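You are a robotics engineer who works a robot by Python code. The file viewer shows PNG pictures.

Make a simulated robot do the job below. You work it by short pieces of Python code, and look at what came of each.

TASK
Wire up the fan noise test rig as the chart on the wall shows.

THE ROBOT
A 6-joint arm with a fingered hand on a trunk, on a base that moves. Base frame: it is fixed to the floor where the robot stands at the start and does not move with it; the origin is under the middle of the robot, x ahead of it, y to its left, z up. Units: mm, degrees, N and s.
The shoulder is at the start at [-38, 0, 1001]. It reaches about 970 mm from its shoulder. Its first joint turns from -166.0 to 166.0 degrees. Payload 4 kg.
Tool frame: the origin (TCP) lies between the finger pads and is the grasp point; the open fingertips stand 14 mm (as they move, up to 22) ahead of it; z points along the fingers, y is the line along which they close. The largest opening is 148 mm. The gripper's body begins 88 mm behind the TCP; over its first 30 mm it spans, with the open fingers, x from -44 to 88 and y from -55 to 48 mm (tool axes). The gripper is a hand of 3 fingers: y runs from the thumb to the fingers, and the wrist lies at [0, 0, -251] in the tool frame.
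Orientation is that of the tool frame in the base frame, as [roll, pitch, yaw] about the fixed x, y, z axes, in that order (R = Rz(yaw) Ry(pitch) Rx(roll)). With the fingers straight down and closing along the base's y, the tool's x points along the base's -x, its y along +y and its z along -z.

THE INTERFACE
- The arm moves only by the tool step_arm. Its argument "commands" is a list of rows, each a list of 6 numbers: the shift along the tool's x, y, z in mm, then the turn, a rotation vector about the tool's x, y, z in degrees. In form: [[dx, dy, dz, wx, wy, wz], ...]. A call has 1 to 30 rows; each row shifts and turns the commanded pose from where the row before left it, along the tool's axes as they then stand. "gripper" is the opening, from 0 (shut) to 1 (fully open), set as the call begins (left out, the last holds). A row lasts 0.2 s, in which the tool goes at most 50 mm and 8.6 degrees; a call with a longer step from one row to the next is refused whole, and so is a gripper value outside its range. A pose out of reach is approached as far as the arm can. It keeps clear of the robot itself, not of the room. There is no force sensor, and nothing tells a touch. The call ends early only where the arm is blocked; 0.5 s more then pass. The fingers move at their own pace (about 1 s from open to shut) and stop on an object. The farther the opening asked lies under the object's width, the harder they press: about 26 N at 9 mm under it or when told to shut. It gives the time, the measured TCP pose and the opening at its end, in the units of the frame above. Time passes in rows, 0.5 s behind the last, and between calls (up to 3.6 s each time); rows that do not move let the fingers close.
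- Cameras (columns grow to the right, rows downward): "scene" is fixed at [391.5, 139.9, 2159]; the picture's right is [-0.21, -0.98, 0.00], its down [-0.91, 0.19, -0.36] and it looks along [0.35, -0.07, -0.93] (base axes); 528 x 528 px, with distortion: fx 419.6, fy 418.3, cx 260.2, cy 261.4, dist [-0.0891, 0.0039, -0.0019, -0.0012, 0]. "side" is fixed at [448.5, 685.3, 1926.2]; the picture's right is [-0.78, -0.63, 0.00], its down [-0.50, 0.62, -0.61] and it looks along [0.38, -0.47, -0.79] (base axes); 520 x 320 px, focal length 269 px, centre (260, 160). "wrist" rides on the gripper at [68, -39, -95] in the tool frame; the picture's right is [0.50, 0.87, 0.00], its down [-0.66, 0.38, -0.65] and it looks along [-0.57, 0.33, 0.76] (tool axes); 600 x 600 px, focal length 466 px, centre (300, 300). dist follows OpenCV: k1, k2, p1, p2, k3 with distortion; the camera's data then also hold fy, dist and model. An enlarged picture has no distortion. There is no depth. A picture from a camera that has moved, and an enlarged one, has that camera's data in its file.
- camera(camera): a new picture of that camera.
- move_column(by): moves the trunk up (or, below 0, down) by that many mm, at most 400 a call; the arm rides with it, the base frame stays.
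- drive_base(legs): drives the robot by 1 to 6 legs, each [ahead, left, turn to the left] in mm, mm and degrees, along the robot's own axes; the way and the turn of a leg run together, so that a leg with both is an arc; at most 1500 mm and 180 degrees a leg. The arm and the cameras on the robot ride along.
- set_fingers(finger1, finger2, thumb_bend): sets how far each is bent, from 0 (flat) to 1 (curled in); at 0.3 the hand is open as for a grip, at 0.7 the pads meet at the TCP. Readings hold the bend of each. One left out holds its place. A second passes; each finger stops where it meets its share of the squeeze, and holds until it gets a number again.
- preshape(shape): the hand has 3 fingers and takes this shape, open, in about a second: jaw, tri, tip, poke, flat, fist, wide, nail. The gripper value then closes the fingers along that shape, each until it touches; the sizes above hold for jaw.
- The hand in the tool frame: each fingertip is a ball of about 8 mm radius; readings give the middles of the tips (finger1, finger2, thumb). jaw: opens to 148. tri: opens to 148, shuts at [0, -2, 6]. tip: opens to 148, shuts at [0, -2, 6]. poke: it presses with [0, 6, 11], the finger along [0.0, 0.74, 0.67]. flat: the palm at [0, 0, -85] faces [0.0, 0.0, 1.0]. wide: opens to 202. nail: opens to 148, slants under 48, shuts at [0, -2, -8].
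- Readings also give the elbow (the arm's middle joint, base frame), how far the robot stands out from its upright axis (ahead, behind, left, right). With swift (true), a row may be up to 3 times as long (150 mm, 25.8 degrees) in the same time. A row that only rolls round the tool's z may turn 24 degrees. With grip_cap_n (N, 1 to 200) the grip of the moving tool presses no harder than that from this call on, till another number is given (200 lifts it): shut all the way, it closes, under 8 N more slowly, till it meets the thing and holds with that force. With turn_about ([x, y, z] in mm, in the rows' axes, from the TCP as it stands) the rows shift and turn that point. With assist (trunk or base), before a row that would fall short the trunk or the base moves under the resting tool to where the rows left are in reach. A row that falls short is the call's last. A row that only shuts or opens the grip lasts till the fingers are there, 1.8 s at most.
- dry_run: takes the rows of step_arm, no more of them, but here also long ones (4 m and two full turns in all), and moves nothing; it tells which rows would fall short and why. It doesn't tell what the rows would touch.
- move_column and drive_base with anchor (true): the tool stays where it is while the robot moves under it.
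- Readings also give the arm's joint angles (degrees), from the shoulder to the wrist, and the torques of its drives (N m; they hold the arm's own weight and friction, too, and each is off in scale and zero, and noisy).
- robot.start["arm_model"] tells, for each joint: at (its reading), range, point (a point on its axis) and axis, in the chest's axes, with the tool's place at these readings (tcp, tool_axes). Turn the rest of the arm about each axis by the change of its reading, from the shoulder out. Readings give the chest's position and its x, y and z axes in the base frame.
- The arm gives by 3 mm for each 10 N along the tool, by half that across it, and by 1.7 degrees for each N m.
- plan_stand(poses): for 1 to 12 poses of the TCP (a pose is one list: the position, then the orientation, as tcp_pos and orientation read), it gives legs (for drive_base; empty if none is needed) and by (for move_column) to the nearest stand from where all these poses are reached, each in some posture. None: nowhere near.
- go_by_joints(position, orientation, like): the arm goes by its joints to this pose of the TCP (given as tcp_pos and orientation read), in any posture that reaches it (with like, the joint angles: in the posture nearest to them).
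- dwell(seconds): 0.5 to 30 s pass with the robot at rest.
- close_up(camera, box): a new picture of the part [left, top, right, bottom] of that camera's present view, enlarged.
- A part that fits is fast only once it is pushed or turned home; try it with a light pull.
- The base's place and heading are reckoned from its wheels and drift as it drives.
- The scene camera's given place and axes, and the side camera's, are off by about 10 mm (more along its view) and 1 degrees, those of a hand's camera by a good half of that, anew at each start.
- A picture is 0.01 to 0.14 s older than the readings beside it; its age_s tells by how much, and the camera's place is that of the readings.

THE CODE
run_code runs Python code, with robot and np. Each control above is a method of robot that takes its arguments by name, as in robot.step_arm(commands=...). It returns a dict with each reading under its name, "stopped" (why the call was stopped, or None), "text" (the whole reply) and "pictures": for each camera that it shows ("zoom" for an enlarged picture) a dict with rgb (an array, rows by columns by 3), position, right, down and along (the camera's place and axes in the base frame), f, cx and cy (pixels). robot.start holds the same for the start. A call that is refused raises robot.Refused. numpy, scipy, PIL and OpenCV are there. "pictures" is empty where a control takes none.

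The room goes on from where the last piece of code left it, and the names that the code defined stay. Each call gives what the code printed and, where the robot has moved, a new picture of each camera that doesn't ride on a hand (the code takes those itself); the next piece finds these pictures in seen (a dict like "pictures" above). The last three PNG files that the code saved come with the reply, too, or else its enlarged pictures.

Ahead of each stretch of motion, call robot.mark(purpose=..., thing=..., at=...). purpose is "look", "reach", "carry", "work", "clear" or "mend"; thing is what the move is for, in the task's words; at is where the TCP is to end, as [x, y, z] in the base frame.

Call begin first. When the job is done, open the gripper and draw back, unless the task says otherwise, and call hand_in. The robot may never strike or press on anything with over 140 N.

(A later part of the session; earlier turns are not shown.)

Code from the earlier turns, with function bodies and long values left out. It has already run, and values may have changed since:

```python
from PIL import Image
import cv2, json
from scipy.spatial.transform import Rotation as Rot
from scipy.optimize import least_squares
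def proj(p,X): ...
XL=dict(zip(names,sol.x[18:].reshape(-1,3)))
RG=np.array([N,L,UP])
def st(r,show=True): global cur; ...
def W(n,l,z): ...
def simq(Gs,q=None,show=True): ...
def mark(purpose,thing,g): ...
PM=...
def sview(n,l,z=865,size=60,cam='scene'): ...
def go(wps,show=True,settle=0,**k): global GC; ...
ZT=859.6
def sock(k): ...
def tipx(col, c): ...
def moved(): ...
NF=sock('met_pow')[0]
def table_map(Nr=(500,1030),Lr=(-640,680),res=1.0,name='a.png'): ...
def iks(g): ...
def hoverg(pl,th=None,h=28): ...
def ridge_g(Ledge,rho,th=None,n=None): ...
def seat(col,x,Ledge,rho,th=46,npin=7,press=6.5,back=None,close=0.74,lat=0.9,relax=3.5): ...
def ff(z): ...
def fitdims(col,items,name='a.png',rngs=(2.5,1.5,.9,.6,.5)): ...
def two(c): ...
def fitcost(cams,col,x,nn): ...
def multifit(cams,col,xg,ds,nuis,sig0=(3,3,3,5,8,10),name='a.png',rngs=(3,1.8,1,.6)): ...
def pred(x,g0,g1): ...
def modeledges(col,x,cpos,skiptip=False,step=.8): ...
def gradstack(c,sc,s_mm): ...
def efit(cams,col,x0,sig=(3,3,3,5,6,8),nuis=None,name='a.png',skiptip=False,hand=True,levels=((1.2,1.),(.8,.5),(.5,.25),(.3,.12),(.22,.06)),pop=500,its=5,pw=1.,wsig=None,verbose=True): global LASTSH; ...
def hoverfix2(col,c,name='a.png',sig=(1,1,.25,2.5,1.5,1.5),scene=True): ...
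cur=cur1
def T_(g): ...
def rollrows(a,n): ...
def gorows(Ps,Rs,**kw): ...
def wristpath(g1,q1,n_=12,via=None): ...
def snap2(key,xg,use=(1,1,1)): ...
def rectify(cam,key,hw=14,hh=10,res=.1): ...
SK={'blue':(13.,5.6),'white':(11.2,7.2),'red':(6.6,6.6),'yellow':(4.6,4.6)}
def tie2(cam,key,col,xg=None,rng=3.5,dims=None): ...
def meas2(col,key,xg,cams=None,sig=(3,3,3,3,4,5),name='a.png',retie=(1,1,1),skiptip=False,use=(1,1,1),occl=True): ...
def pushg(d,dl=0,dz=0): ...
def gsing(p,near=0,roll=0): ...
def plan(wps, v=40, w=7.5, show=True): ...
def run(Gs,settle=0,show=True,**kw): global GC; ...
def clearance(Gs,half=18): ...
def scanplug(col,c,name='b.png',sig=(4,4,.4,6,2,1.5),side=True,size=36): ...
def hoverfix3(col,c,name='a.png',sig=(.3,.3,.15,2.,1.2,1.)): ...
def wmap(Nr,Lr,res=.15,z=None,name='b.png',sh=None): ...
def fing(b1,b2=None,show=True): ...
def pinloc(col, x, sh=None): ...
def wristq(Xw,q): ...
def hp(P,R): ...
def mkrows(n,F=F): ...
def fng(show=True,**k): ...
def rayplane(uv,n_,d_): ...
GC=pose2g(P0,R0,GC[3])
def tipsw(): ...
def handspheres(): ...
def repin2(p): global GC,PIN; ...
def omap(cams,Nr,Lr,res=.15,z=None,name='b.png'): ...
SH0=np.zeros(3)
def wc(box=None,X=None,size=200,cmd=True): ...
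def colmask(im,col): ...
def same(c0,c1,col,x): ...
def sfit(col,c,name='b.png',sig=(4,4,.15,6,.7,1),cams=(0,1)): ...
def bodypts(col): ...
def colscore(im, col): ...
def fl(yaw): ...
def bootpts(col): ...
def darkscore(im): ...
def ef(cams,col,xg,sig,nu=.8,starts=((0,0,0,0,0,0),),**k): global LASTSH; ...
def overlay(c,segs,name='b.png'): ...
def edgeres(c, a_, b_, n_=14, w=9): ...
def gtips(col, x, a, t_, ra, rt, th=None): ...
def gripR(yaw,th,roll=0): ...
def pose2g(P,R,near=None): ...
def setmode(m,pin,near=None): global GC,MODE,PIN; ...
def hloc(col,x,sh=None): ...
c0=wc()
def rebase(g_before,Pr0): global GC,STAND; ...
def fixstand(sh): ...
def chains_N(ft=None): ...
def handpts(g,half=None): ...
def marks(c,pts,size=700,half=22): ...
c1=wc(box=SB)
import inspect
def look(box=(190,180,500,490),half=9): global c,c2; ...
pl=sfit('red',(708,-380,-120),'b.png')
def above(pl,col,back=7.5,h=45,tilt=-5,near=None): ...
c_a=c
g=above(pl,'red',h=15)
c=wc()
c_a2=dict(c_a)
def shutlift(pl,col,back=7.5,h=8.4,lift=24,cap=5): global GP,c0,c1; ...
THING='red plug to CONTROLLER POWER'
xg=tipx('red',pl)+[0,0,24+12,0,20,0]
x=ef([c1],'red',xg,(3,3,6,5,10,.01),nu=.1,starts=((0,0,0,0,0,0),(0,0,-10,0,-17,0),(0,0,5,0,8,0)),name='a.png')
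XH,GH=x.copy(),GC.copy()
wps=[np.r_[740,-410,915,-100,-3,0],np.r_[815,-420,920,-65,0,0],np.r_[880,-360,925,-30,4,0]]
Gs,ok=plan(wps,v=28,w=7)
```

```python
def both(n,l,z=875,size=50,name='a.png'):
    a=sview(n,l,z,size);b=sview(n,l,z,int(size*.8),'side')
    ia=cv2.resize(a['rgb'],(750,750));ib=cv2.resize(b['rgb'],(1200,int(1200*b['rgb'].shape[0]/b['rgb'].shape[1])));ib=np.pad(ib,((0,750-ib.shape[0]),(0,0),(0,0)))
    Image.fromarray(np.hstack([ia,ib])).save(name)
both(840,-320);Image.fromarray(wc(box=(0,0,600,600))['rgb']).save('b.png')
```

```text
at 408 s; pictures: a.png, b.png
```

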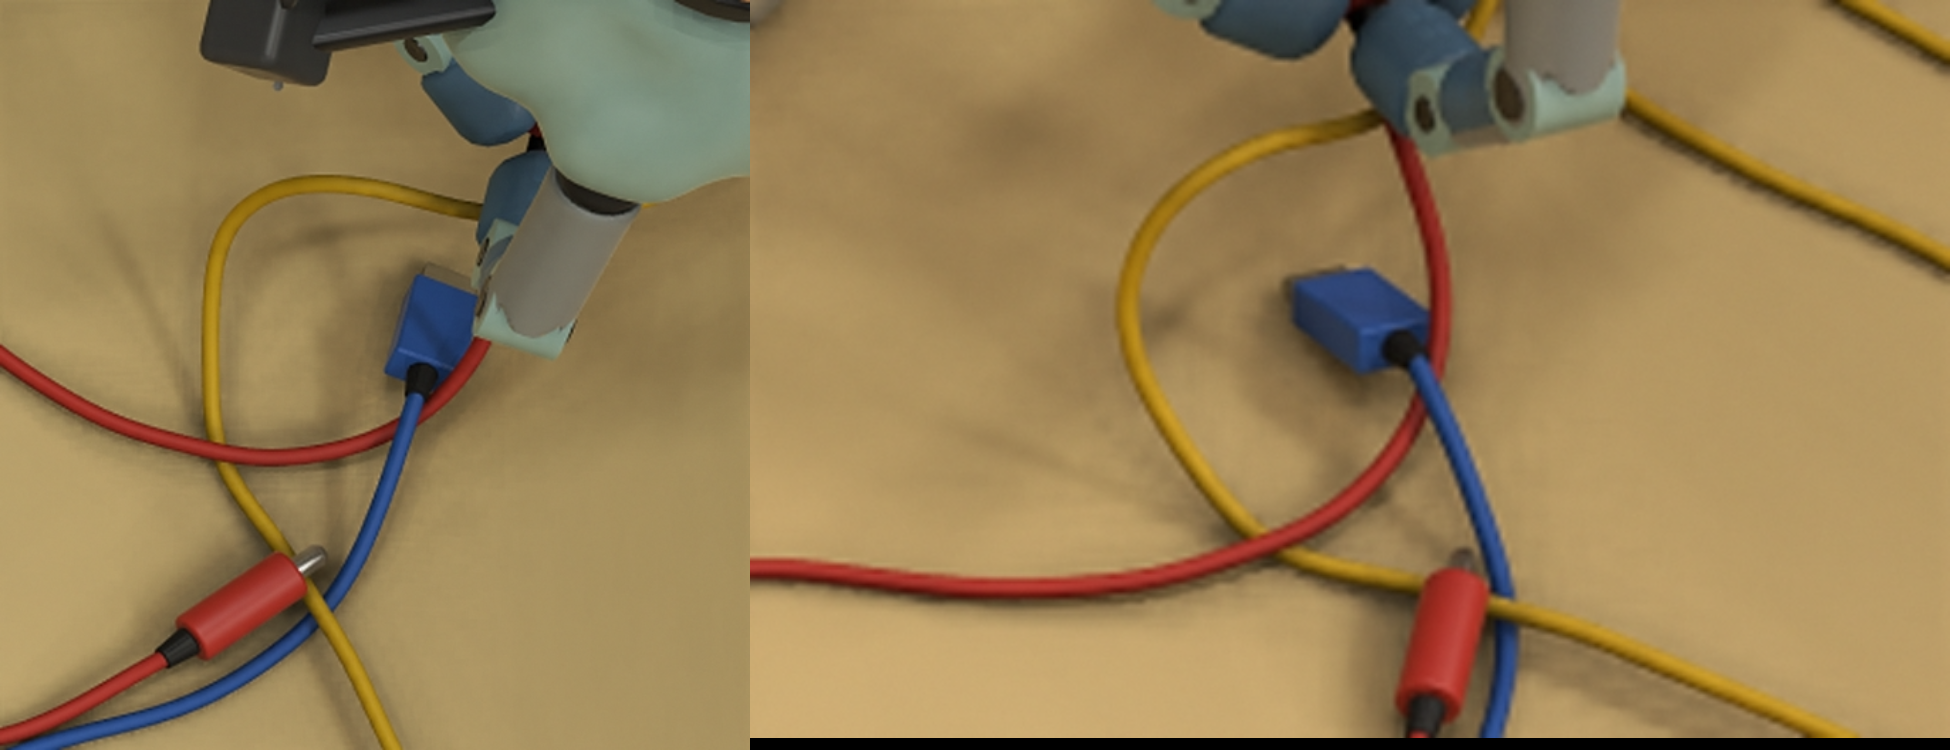

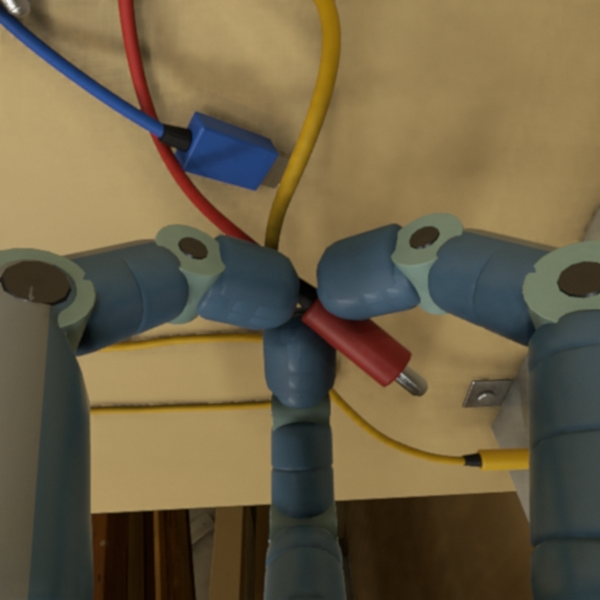

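```python
def gtip(tip,tilt,flat=False,yaw=0,roll=0):
    def f(v):
        g=np.r_[v[:4],tilt,v[4] if flat else roll];x=pred(XH,GH,g);return np.r_[x[:3]-tip,x[3]-yaw,x[5] if flat else v[4]]
    v=least_squares(f,np.r_[tip-[30,0,15],yaw,0]).x;g=np.r_[v[:4],tilt,v[4] if flat else roll];g[3]+=360*np.round((GC[3]-g[3])/360);return g
key='c_pow';s_=sock(key);gp=gtip(s_+[-9,0,0],4);print(gp,pred(XH,GH,gp))
wps=[np.r_[905,-300,950,-18,6,0],np.r_[905,-170,935,-5,5,0],gp+[-18,0,10,0,0,0],gp]
Gs,ok=plan(wps,v=40,w=7);simq(Gs);print(clearance(Gs),clearance([gp+[11,0,0,0,0,0]]),clearance([gp+[19,0,19,0,8,0]]))
if ok:
    run(Gs);c2=wc();print(same(c1,c2,'red',XH),cur['fingertips'])
    table_map((560,1000),(-520,60),name='a.png',res=.55);Image.fromarray(c2['rgb']).save('b.png')
```

```text
[948.36 -80.38 885.45   1.8    4.     0.  ] [975.38 -80.47 899.67  -0.    29.39   0.3 ]
10 rows 1 0 every row is in reach []
n 10 end q [-16.  33.  54.  -5.  76.  14.] min [-16.  18.  54.  -5.  72.  11.] max [11. 33. 72.  1. 76. 15.] step [4. 5. 5. 1. 1. 3.] err 0.0
[(np.float64(5.0), 'device', 'palm'), (np.float64(8.6), 'device', 'f2pip'), (np.float64(10.7), 'device', 'f1pip'), (np.float64(14.4), 'device', 'f2base')] [(np.float64(-3.9), 'device', 'palm'), (np.float64(-2.4), 'device', 'f2pip'), (np.float64(-0.3), 'device', 'f1pip'), (np.float64(3.9), 'fans', 'palm')] [(np.float64(-5.4), 'device', 'f2pip'), (np.float64(-3.2), 'device', 'f1pip'), (np.float64(1.7), 'device', 'f2dip'), (np.float64(2.3), 'device', 'f1dip')]
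t 410.3 g [946.49 -82.08 884.38   2.07   3.8   -0.2 ] err [-1.88 -1.7  -1.08  0.26 -0.2  -0.2 ] q [-15.7  32.6  55.4  -4.7  75.8  13.9] tips [[12.4, 5.3, -8.9], [-11.2, 4.1, -8.1]]
0.9649326521133302 [[12.4, 5.3, -8.9], [-11.2, 4.1, -8.1], [0.6, -9.8, -9.4]]
at 410 s; pictures: scene, side, a.png, b.png
```

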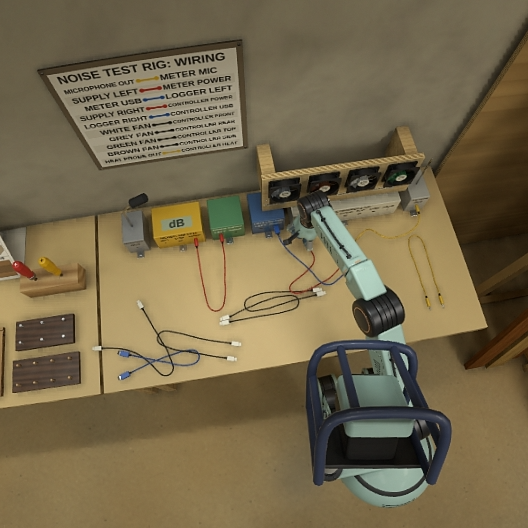

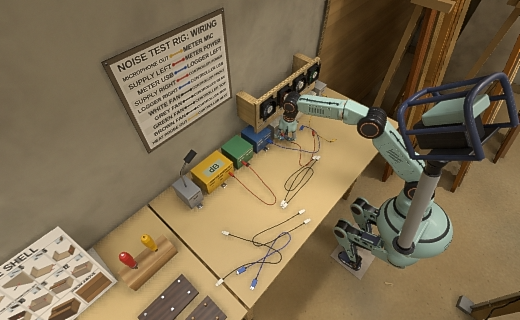

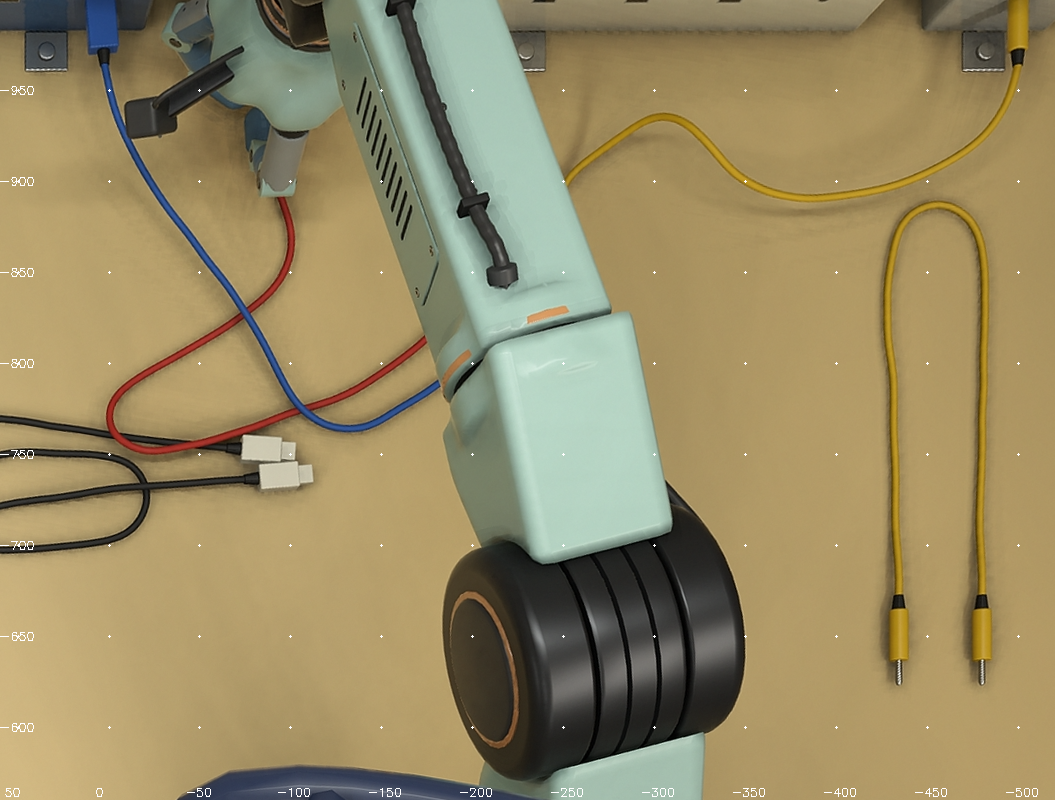

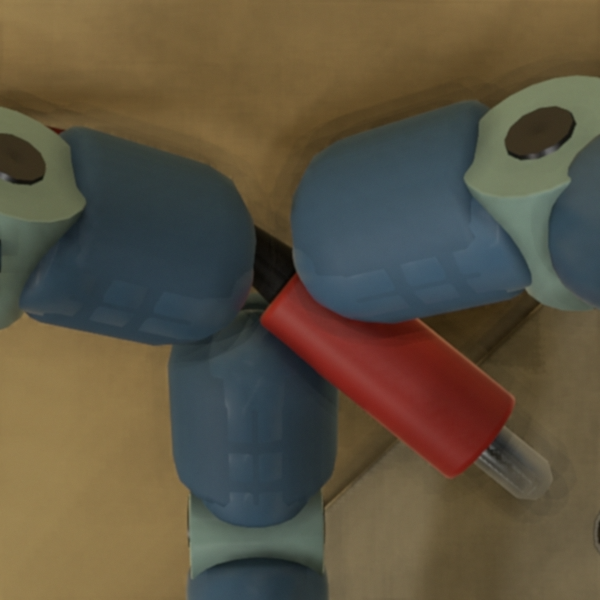

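```python
HB=(200,190,500,490)
def inhand(col,show='a.png',sig=(1.5,1.5,2,3,4,.01)):
    global XH,GH,c
    c=wc();xp=pred(XH,GH,GC)
    x=ef([c],col,xp,sig,nu=.1,name=show);XH,GH=x.copy(),GC.copy();return x
x=inhand('red')
ch=wc(X=W(*s_),size=100);d,sc_,v=tie2(ch,key,'red');print('hole offset',d,sc_)
Image.fromarray(np.hstack([cv2.resize(v,(600,600)),marks(ch,[s_,s_+d],600,12)])).save('b.png')
for t in (6,8,10,12): print(t,[e for e in clearance([gtip(s_+[2,0,0],t)]) if e[2]!='palm'][:2])
```

```text
tip [975.69 -80.28 899.21] ypr [-1.39 27.07  0.3 ] shift [ 0.   -0.    0.01] sc 172 
  f1 [ 4.24 11.5   2.14] th [  4.   -12.13   1.4 ] pin [ 6.53 -0.77  0.2 ]
hole offset [0.  2.  3.5] 0.5891443
6 [(np.float64(-2.5), 'device', 'f2pip'), (np.float64(1.9), 'device', 'f1pip')]
8 [(np.float64(-1.8), 'device', 'f2pip'), (np.float64(2.7), 'device', 'f1pip')]
10 [(np.float64(-1.2), 'device', 'f2pip'), (np.float64(3.5), 'device', 'f1pip')]
12 [(np.float64(-0.5), 'device', 'f2pip'), (np.float64(4.3), 'device', 'f1pip')]
at 410 s; pictures: a.png, b.png
```

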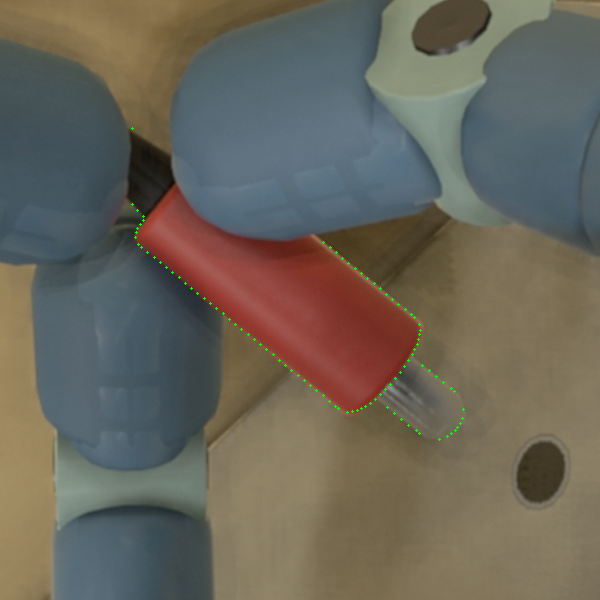

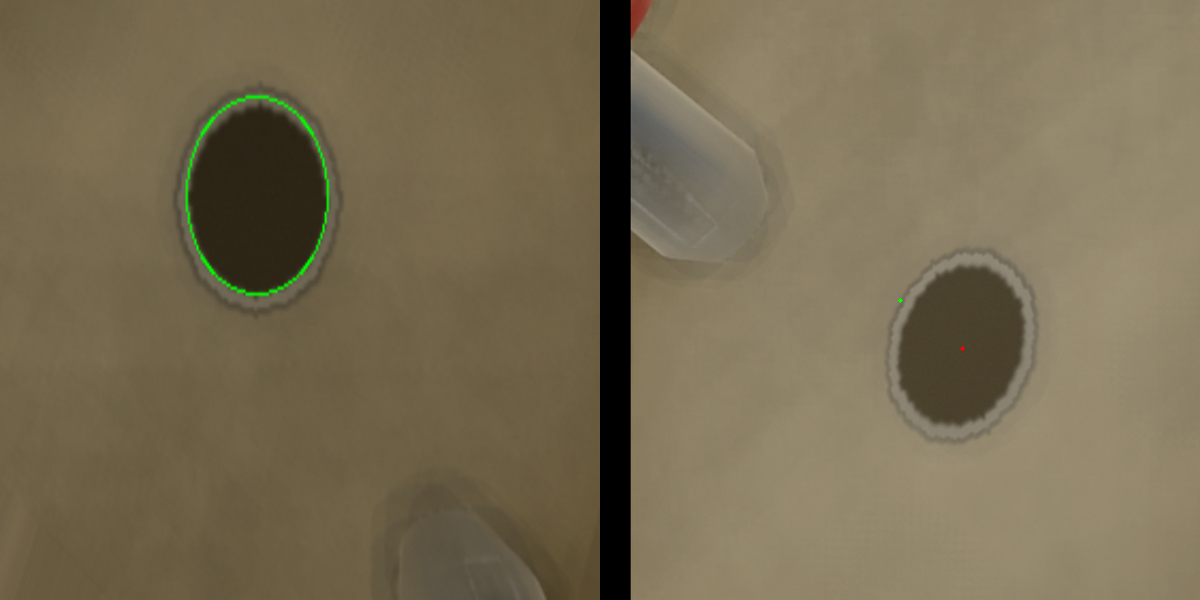

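```python
cf=wc(box=(0,0,600,600));im=cf['rgb'].copy()
for k in XL:
    uv=proj(cf,W(*sock(k)))
    if (0<uv).all() and (uv<600).all(): cv2.circle(im,tuple(uv.round().astype(int).tolist()),2,(0,255,0),-1);print(k,uv)
for l_ in np.arange(-400,-49,5):
    uv=proj(cf,W(NF,l_,ZT));cv2.circle(im,tuple(uv.round().astype(int).tolist()),0,(255,0,0),-1)
Image.fromarray(cv2.resize(im,(1200,1200))).save('a.png');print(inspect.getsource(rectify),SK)
Image.fromarray(sview(970,-80,895,24,'side')['rgb']).save('b.png')
```

```text
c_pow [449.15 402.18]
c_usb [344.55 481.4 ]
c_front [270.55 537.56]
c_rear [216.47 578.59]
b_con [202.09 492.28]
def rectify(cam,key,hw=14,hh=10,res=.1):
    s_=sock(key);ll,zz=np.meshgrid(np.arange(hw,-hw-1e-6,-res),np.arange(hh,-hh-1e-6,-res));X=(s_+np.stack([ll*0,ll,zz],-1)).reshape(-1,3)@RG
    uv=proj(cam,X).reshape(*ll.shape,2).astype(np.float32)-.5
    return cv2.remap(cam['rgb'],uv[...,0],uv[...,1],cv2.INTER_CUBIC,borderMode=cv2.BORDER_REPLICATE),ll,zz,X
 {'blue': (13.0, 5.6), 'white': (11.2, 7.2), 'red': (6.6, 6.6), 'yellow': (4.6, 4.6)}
at 410 s; pictures: a.png, b.png
```

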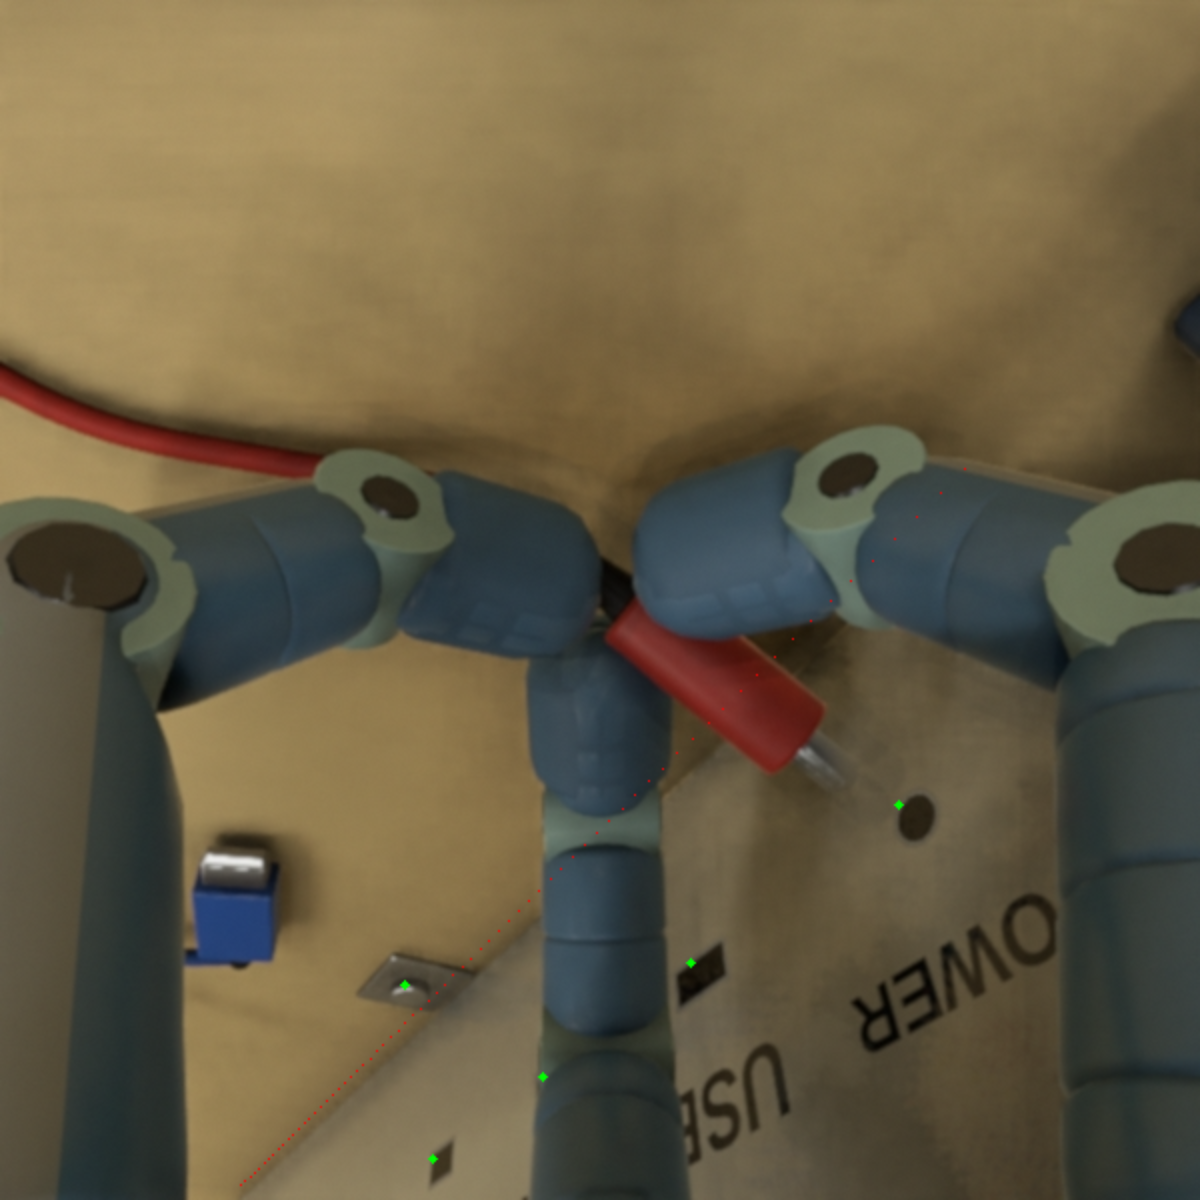

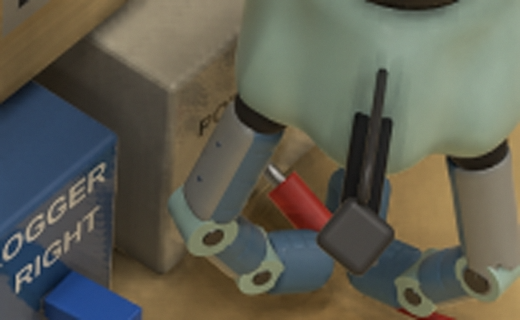

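```python
COLS={k:('red' if k in('c_pow','sup_l','sup_r','met_pow') else 'blue' if k in('c_usb','log_l','log_r','met_usb') else 'yellow' if k in('mic_out','met_mic','c_heat','heat_out') else 'white') for k in XL}
def reg(keys,sig=(2.5,2.5,2.5),xg=None,name='b.png',rng=7):
    obs=[];V=[]
    for k in keys:
        cam=wc(X=W(*sock(k)),size=100);col=COLS[k]
        d,sc_,v=tie2(cam,k,col,xg=xg if k==keys[0] else None,rng=min(rng,10-SK[col][1]/2-.8));V.append(v)
        ray=sock(k)+d-RG@cam['position'];obs.append((sock(k),RG@cam['position'],ray/np.linalg.norm(ray)));print(k,d,round(float(sc_),2))
    def f(v):
        r=[]
        for X,C_,u in obs:
            e=X-C_-v[:3];u2=Rot.from_rotvec(np.radians(v[3:])).apply(u);r+=list((e-u2*(e@u2))/.3)
        return np.r_[r,v[:3]/sig,v[3:]/.15]
    o=least_squares(f,np.zeros(6));cov=np.linalg.inv(o.jac.T@o.jac)
    X,C_,u=obs[0];u2=Rot.from_rotvec(np.radians(o.x[3:])).apply(u);sh=o.x[:3]+(u2-u)*np.linalg.norm(X-C_)
    print('shift',sh,'rot',o.x[3:],'sd',np.sqrt(np.diag(cov))[:3],'chi',round(2*o.cost,1))
    Image.fromarray(np.hstack(V)).resize((min(1900,2*281*len(V)),int(201*min(1900,2*281*len(V))/(281*len(V))))).save(name);return sh
sh=reg(['c_pow','c_usb','c_rear']);print(SH0)
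```

```text
c_pow [0.  2.  3.4] 0.58
c_usb [0.  2.5 3.1] 0.65
c_rear [0.  5.  2.1] 0.37
shift [-2.34 -0.06 -1.37] rot [-0.19  0.02  0.06] sd [0.72 0.54 0.61] chi 7.3
[0. 0. 0.]
at 410 s; pictures: b.png
```

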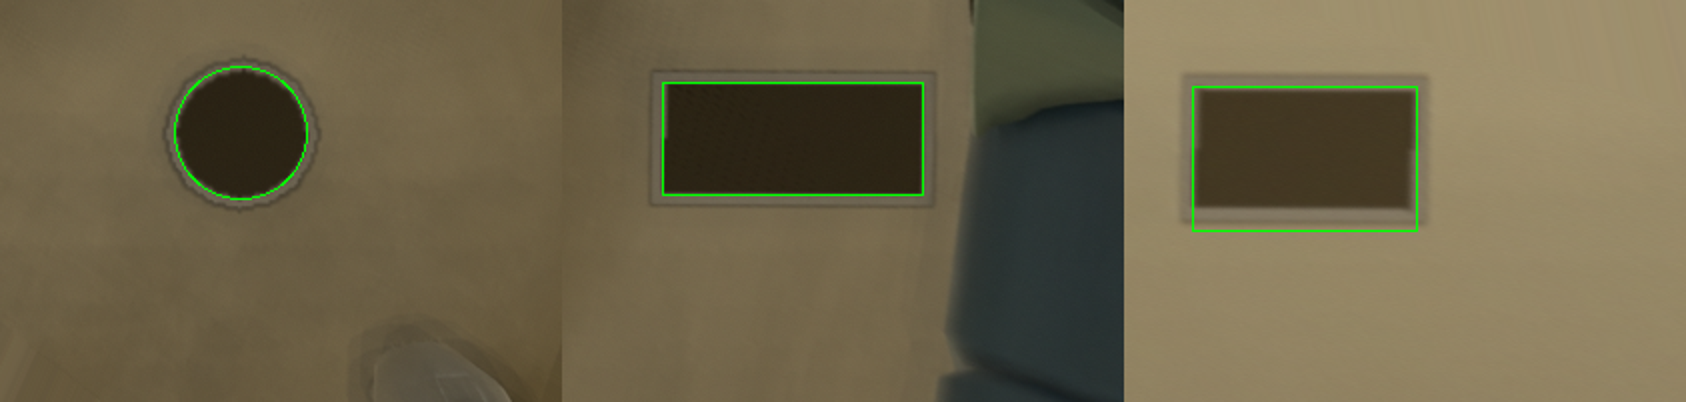

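```python
SK['white']=(11.0,6.0)
def shift(sh):
    global XH,GH
    XH=pred(XH,GH,GC);XH[:3]+=sh;GC[:3]+=sh;GH=GC.copy()
sh=reg(['c_pow','c_usb','c_rear']);shift(sh)
g=gtip(s_+[-1.0,0,-0.4],8,yaw=-2.5);print(g,pred(XH,GH,g),[e for e in clearance([g+[3,0,1.5,0,0,0]]) if e[2]!='palm'][:2])
go([g],cmd=True,v=5,w=3)
def look(half=11,box=None):
    global c,c2
    c=wc(X=W(*s_),size=100)
    im=marks(c,[s_,pred(XH,GH,GC)[:3]],size=700,half=half)
    c2=wc(box=box)
    Image.fromarray(np.hstack([im,cv2.resize(c2['rgb'],(700,700))])).save('a.png');print(cur['fingertips'])
look();d,sc_,v=tie2(c,key,'red',xg=pred(XH,GH,GC));print(d,sc_)
```

```text
c_pow [0.  2.  3.4] 0.58
c_usb [0.  2.5 3.1] 0.65
c_rear [0.  5.  2.6] 0.49
shift [-2.11 -0.28 -1.6 ] rot [-0.11  0.02  0.02] sd [0.72 0.54 0.61] chi 3.9
[957.09 -80.09 883.65   0.82   8.     0.  ] [983.38 -80.47 899.27  -2.5   31.06   0.56] [(np.float64(0.1), 'device', 'f2pip'), (np.float64(0.7), 'device', 'f1pip')]
t 411.5 g [957.3  -82.24 884.04   1.07   7.8   -0.  ] err [ 0.21 -2.14  0.39  0.24 -0.2  -0.  ] q [-15.8  31.5  57.7  -5.7  70.6  15.4] tips [[12.2, 5.3, -8.1], [-11.2, 4.1, -8.1]]
[[12.2, 5.3, -8.1], [-11.2, 4.1, -8.1], [0.6, -9.8, -9.4]]
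[ 0.  -0.2 -0.7] 0.59579086
at 412 s; pictures: scene, side, b.png, a.png
```

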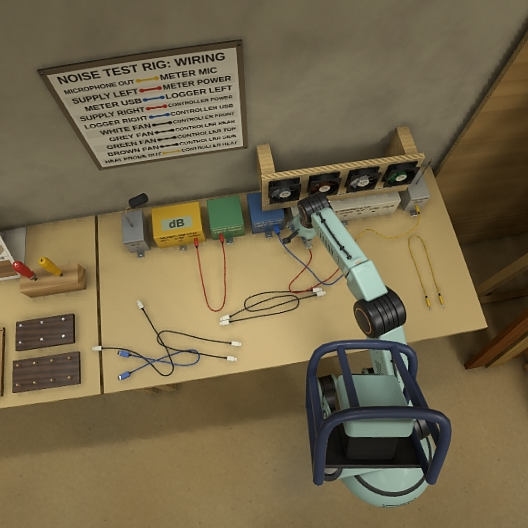

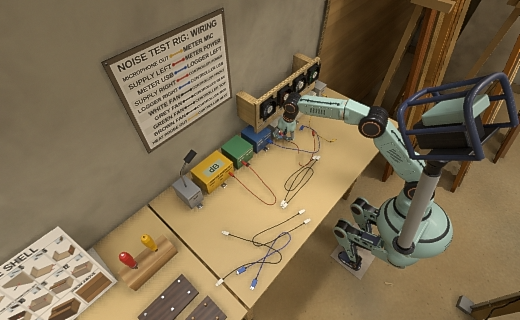

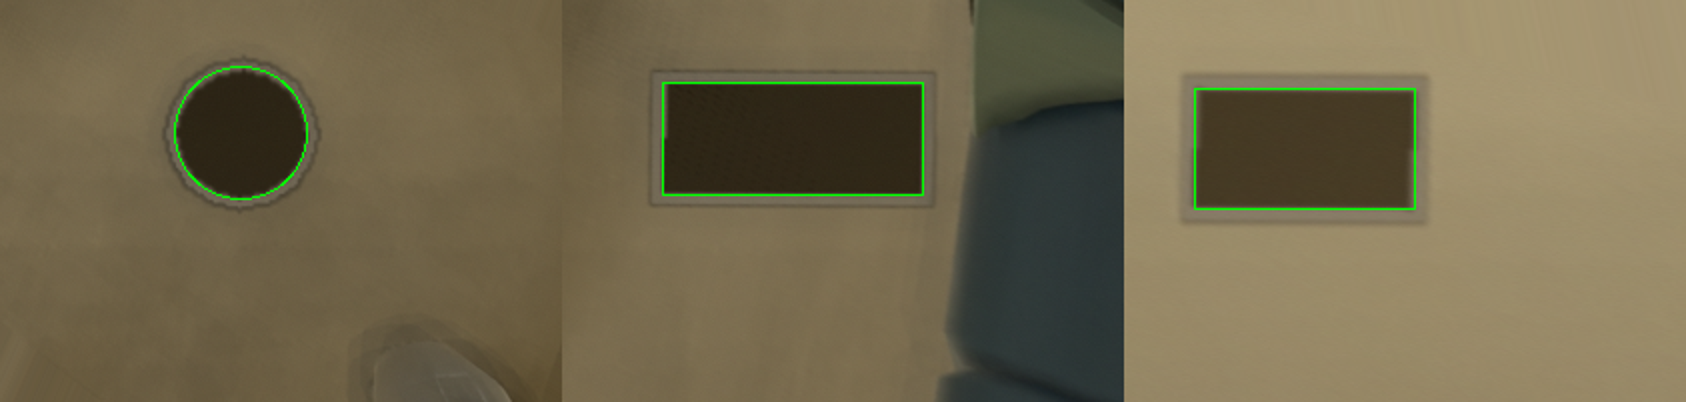

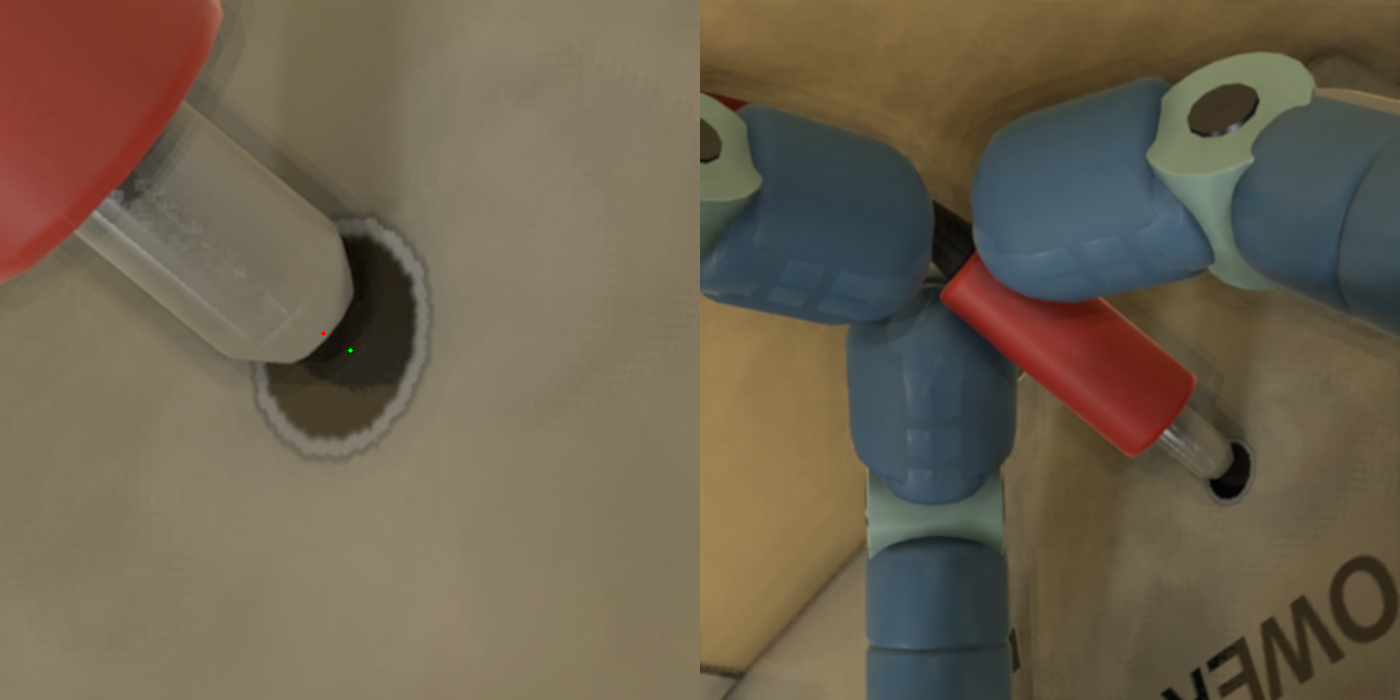

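```python
mark('work','red plug into CONTROLLER POWER',GC+[12,0,18,0,0,0])
GN=GC.copy()
go([GN+[3.8,0,1.7,0,0.5,0]],cmd=True,v=3)
go([GN+[3.3,0,8.7,0,1.5,0]],cmd=True,v=3)
look()
```

```text
t 412.4 g [960.29 -81.27 884.99   0.97   8.2   -0.1 ] err [-0.6  -1.17 -0.36  0.14 -0.3  -0.1 ] q [-15.8  31.8  57.2  -5.9  70.4  15.4] tips [[12.3, 4.1, -8.4], [-11.6, 3.3, -8.4]]
t 413.2 g [959.41 -81.79 890.96   0.97   8.9   -0.2 ] err [-0.98 -1.7  -1.39  0.14 -0.6  -0.2 ] q [-16.   30.8  58.1  -6.4  69.9  15.7] tips [[12.3, 4.1, -8.4], [-11.1, 2.9, -7.2]]
[[12.3, 4.1, -8.4], [-11.1, 2.9, -7.2], [-0.2, -13.5, -9.4]]
at 413 s; pictures: scene, side, a.png
```

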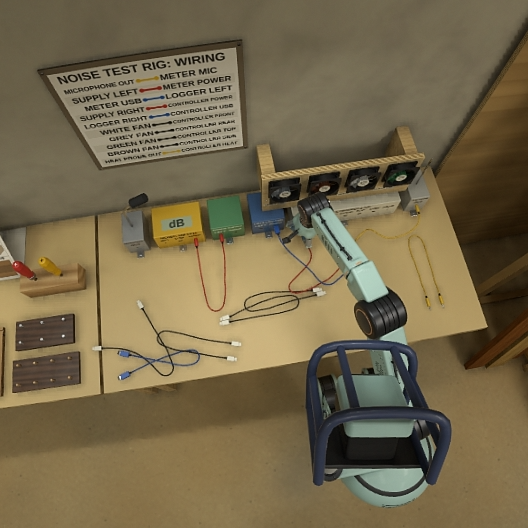

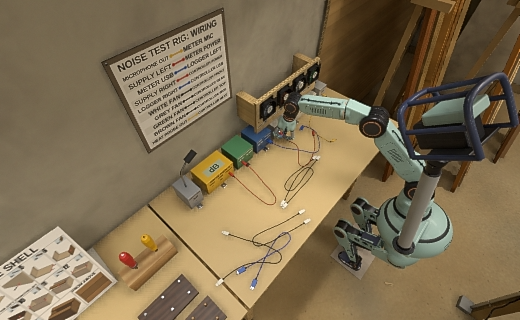

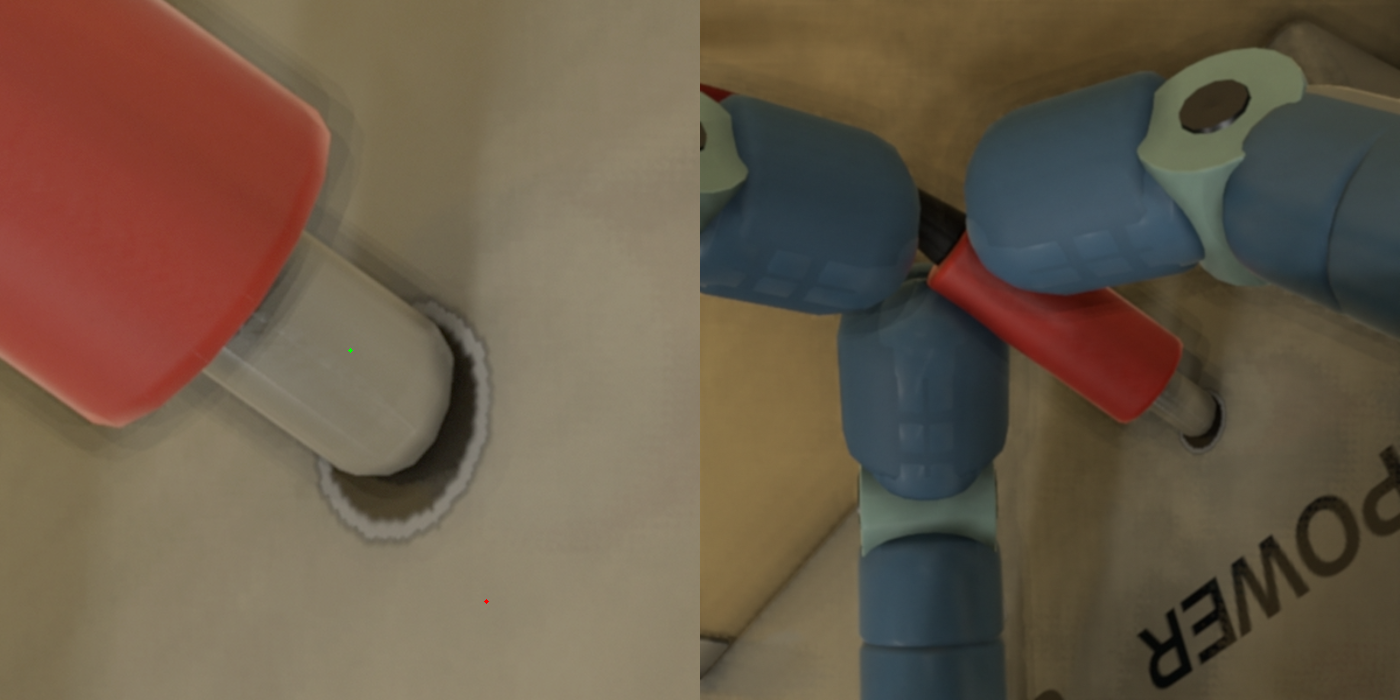

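```python
go([GN+[3.6,0,14.5,0,4,0],GN+[6,0,19,0,7,0]],cmd=True,v=3,w=2.5)
look();print([e for e in clearance([GC]) if e[2]!='palm'][:2])
```

```text
t 414.6 g [960.12 -79.78 899.7    1.17  14.3   -0.3 ] err [-2.97  0.31 -2.94  0.34 -0.7  -0.3 ] q [-16.6  26.9  64.6  -8.5  62.5  17.4] tips [[13.2, 4.2, -6.7], [-12.4, 2.4, -7.4]]
[[13.2, 4.2, -6.7], [-12.4, 2.4, -7.4], [0.3, -16.4, -7.3]]
[(np.float64(1.6), 'device', 'f2pip'), (np.float64(2.3), 'device', 'f1pip')]
(cams, col, x0, sig=(3, 3, 3, 5, 6, 8), nuis=None, name='a.png', skiptip=False, hand=True, levels=((1.2, 1.0), (0.8, 0.5), (0.5, 0.25), (0.3, 0.12), (0.22, 0.06)), pop=500, its=5, pw=1.0, wsig=None, verbose=True)
at 415 s; pictures: scene, side, a.png
```

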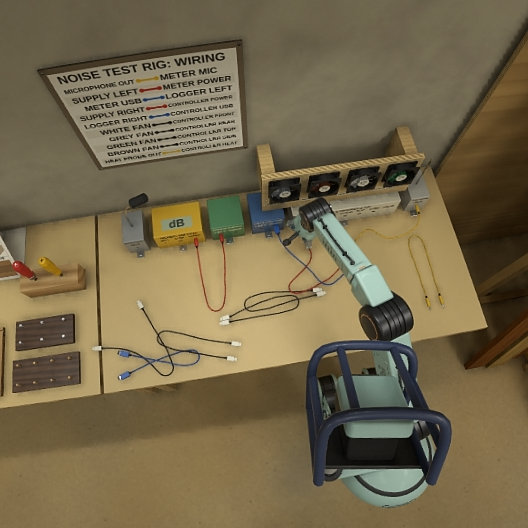

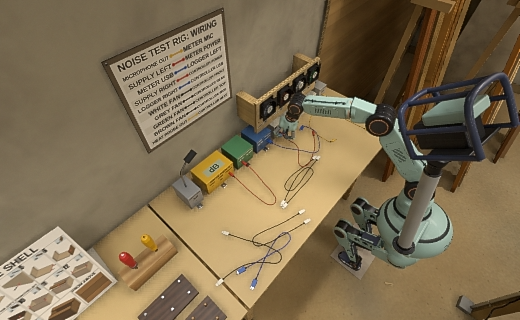

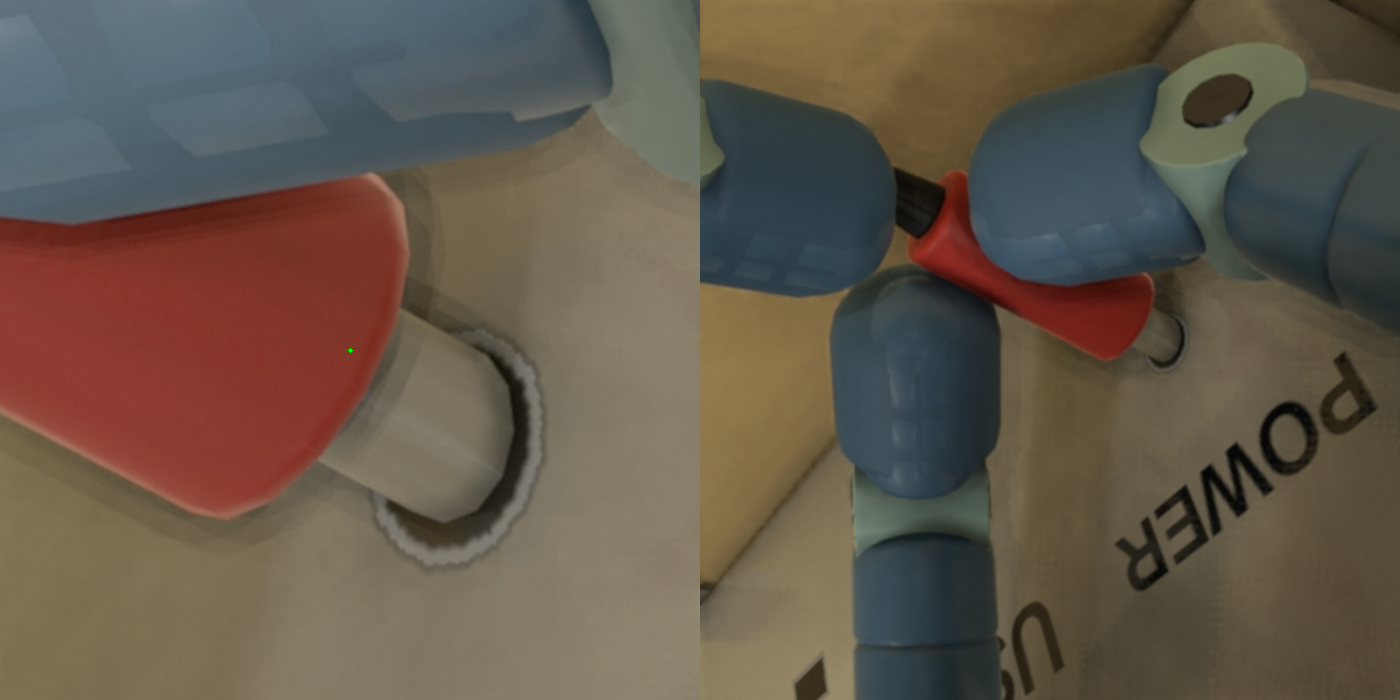

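```python
def seated(col,depth,keys,pitch=5,name='b.png'):
    # pose of a partly inserted plug; the hand is tied to the sockets first
    xg=np.r_[s_+[depth,0,0],0,pitch,0]
    sh=reg(keys,xg=xg,name='c.png');GC[:3]+=sh
    cam=wc();x=ef([cam],col,xg,(2.5,.4,.4,4,5,.01 if PM[col]['rnd'] else 2),nu=.3,skiptip=True,name=name)
    print('depth',round(x[0]-s_[0],1));return x
x=seated('red',3,['c_pow','c_usb','c_front'])
```

```text
c_pow [0.  0.5 0.4] nan
c_usb [ 0.   6.4 -4.3] 0.09
c_front [0.  5.  4.9] 0.58
shift [-0.73 -2.41  0.85] rot [ 0.47 -0.01 -0.31] sd [0.72 0.63 0.66] chi 553.1
tip [989.54 -83.47 902.39] ypr [-5.9  11.25  0.  ] shift [-0.03  0.29 -0.03] sc 84 
  f1 [ 5.93 11.22  5.16] th [  7.04 -14.43   5.15] pin [10.63 -1.55  6.37]
depth 5.2
at 415 s; pictures: c.png, b.png
```

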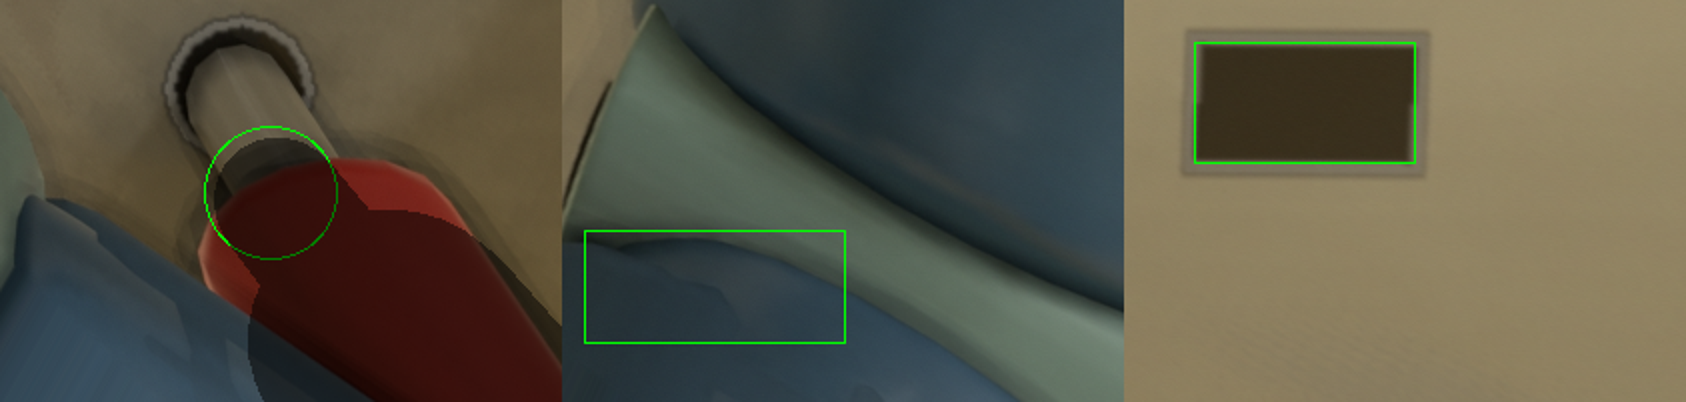

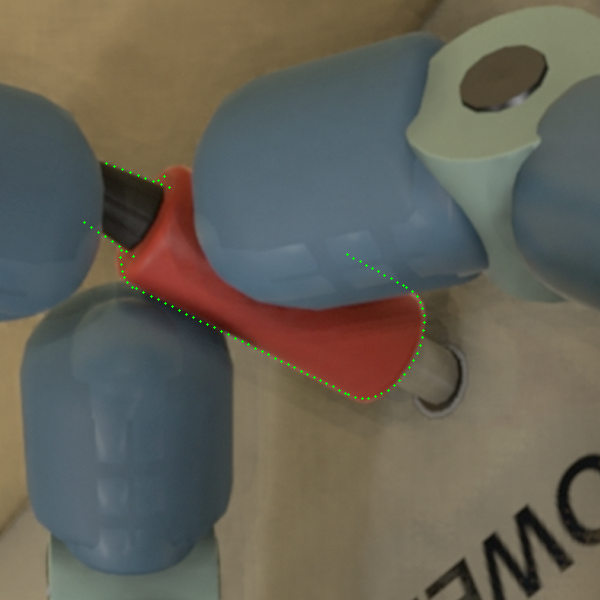

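```python
GC=GN+[6,0,19,0,7,0]
def ring(cam,key,col,rng=7):
    # the light rim round a socket, also where the plug hides part of it
    im,ll,zz,X=rectify(cam,key,hw=18,hh=14);g=np.log(cv2.GaussianBlur(im.astype(np.float32),(0,0),1.2).max(2)+8);w,h=SK[col]
    sd_=np.hypot(ll,zz)-w/2+.1 if PM[col]['rnd'] else np.maximum(abs(ll)-w/2,abs(zz)-h/2)
    gy,gx=np.gradient(g);ny,nx=np.gradient(sd_);nn=np.hypot(nx,ny)+1e-9;m=np.hypot(gx,gy);f=np.minimum(m,.08)/(m+1e-6);gx,gy=gx*f,gy*f
    k=int(rng*10);T=(np.abs(sd_+.05)<.15)/nn;cc=lambda I,T:cv2.matchTemplate(I.astype(np.float32),T[k:-k,k:-k].astype(np.float32),cv2.TM_CCORR)
    sco=(cc(gx,T*nx)+cc(gy,T*ny))/(T*nn).sum()/.08;sco=cv2.GaussianBlur(sco,(0,0),1);i,j=np.unravel_index(sco.argmax(),sco.shape);dl,dz=-(j-k)*.1,-(i-k)*.1
    v=im.copy();v[np.abs((np.hypot(ll-dl,zz-dz)-w/2) if PM[col]['rnd'] else np.maximum(abs(ll-dl)-w/2,abs(zz-dz)-h/2))<.05]=(0,255,0)
    return np.array([0,dl,dz]),float(sco.max()),v
def reg(keys,sig=(2.5,2.5,2.5),name='c.png',rng=7,thr=.3,sh0=(0,0,0)):
    obs=[];V=[]
    for k in keys:
        cam=wc(X=W(*sock(k)),size=100);col=COLS[k]
        d,sc_,v=ring(cam,k,col,rng);V.append(v);print(k,d,round(sc_,2))
        if sc_<thr: continue
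        ray=sock(k)+d-RG@cam['position'];obs.append((sock(k),RG@cam['position'],ray/np.linalg.norm(ray)))
    Image.fromarray(np.hstack(V)).save(name)
    if not obs: return np.zeros(3)
    def f(v):
        r=[]
        for X,C_,u in obs:
            e=X-C_-v[:3];u2=Rot.from_rotvec(np.radians(v[3:])).apply(u);r+=list((e-u2*(e@u2))/.3)
        return np.r_[r,(v[:3]-sh0)/sig,v[3:]/.15]
    o=least_squares(f,np.zeros(6));cov=np.linalg.inv(o.jac.T@o.jac)
    X,C_,u=obs[0];u2=Rot.from_rotvec(np.radians(o.x[3:])).apply(u);sh=o.x[:3]+(u2-u)*np.linalg.norm(X-C_)
    print('shift',sh,'rot',o.x[3:],'sd',np.sqrt(np.diag(cov))[:3],'chi',round(2*o.cost,1));return sh
def seated(col,depth,keys,pitch=5,name='b.png'):
    # pose of a partly inserted plug; the hand is tied to the sockets first (GC stays the commanded pose)
    xg=np.r_[s_+[depth,0,0],0,pitch,0];sh=reg(keys)
    G_=GC.copy();GC[:3]+=sh
    try: cam=wc();x=ef([cam],col,xg,(2.5,.4,.4,4,5,.01 if PM[col]['rnd'] else 2),nu=.3,skiptip=True,name=name)
    finally: GC[:]=G_
    print('depth',round(x[0]-s_[0],1),'off',x[1:3]-s_[1:]);return x
x=seated('red',3,['c_pow','c_usb','c_front'])
```

```text
c_pow [0.  2.1 5.4] 0.47
c_usb [ 0.   7.  -4.5] 0.19
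c_front [0.  4.9 4.9] 0.86
shift [-2.9   0.05 -2.88] rot [-0.04  0.03  0.02] sd [0.76 0.64 0.66] chi 3.4
tip [986.77 -81.82 900.02] ypr [-6.77 10.11 -0.  ] shift [ 0.04 -0.84  1.02] sc 27 
  f1 [ 6.31 10.5   4.13] th [  7.8  -15.12   4.08] pin [11.18 -2.2   5.41]
depth 2.4 off [-1.34  0.35]
at 415 s; pictures: c.png, b.png
```

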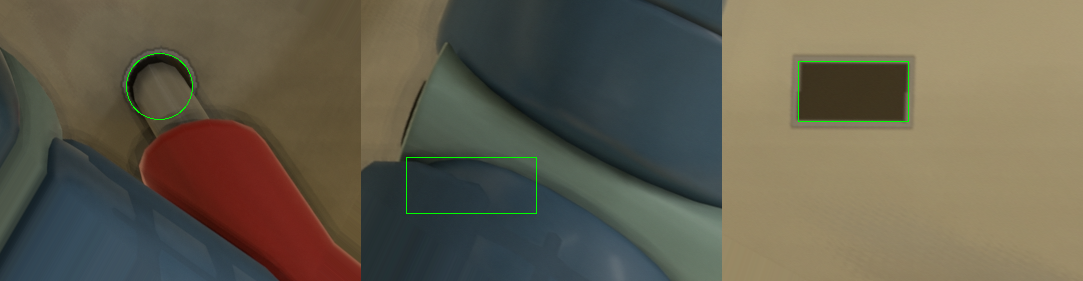

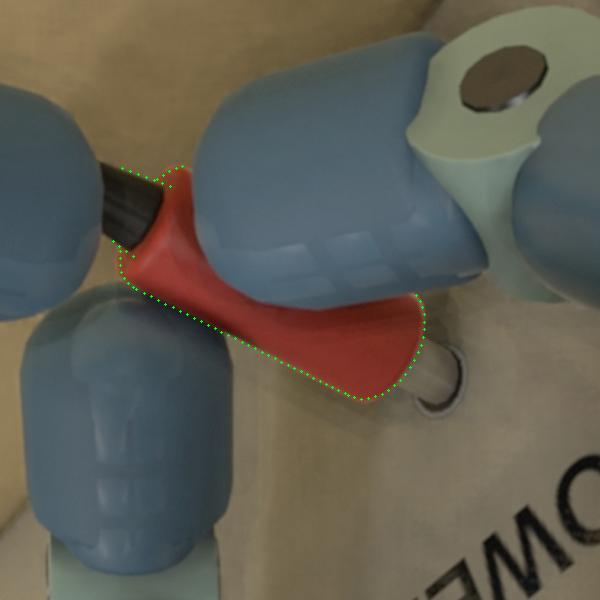

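```python
sh=np.array([-2.9,0.05,-2.88]);G_=GC.copy();GC[:3]+=sh
cam=wc();cs=sview(970,-80,899,20,'side')
x=ef([cam,cs],'red',np.r_[s_+[3,0,0.3],0,8,0],(2.5,.4,.4,4,5,.01),nu=.5,skiptip=True,name='b.png');GC[:]=G_
Image.fromarray(cv2.resize(cs['rgb'],None,fx=2,fy=2)).save('a.png')
```

```text
tip [986.52 -80.77 898.82] ypr [-6.36 10.32 -0.  ] shift [0. 0. 0.] sc 38 
  f1 [ 6.66 10.54  4.37] th [  7.97 -15.09   4.34] pin [11.45 -2.2   5.64]
at 415 s; pictures: b.png, a.png
```

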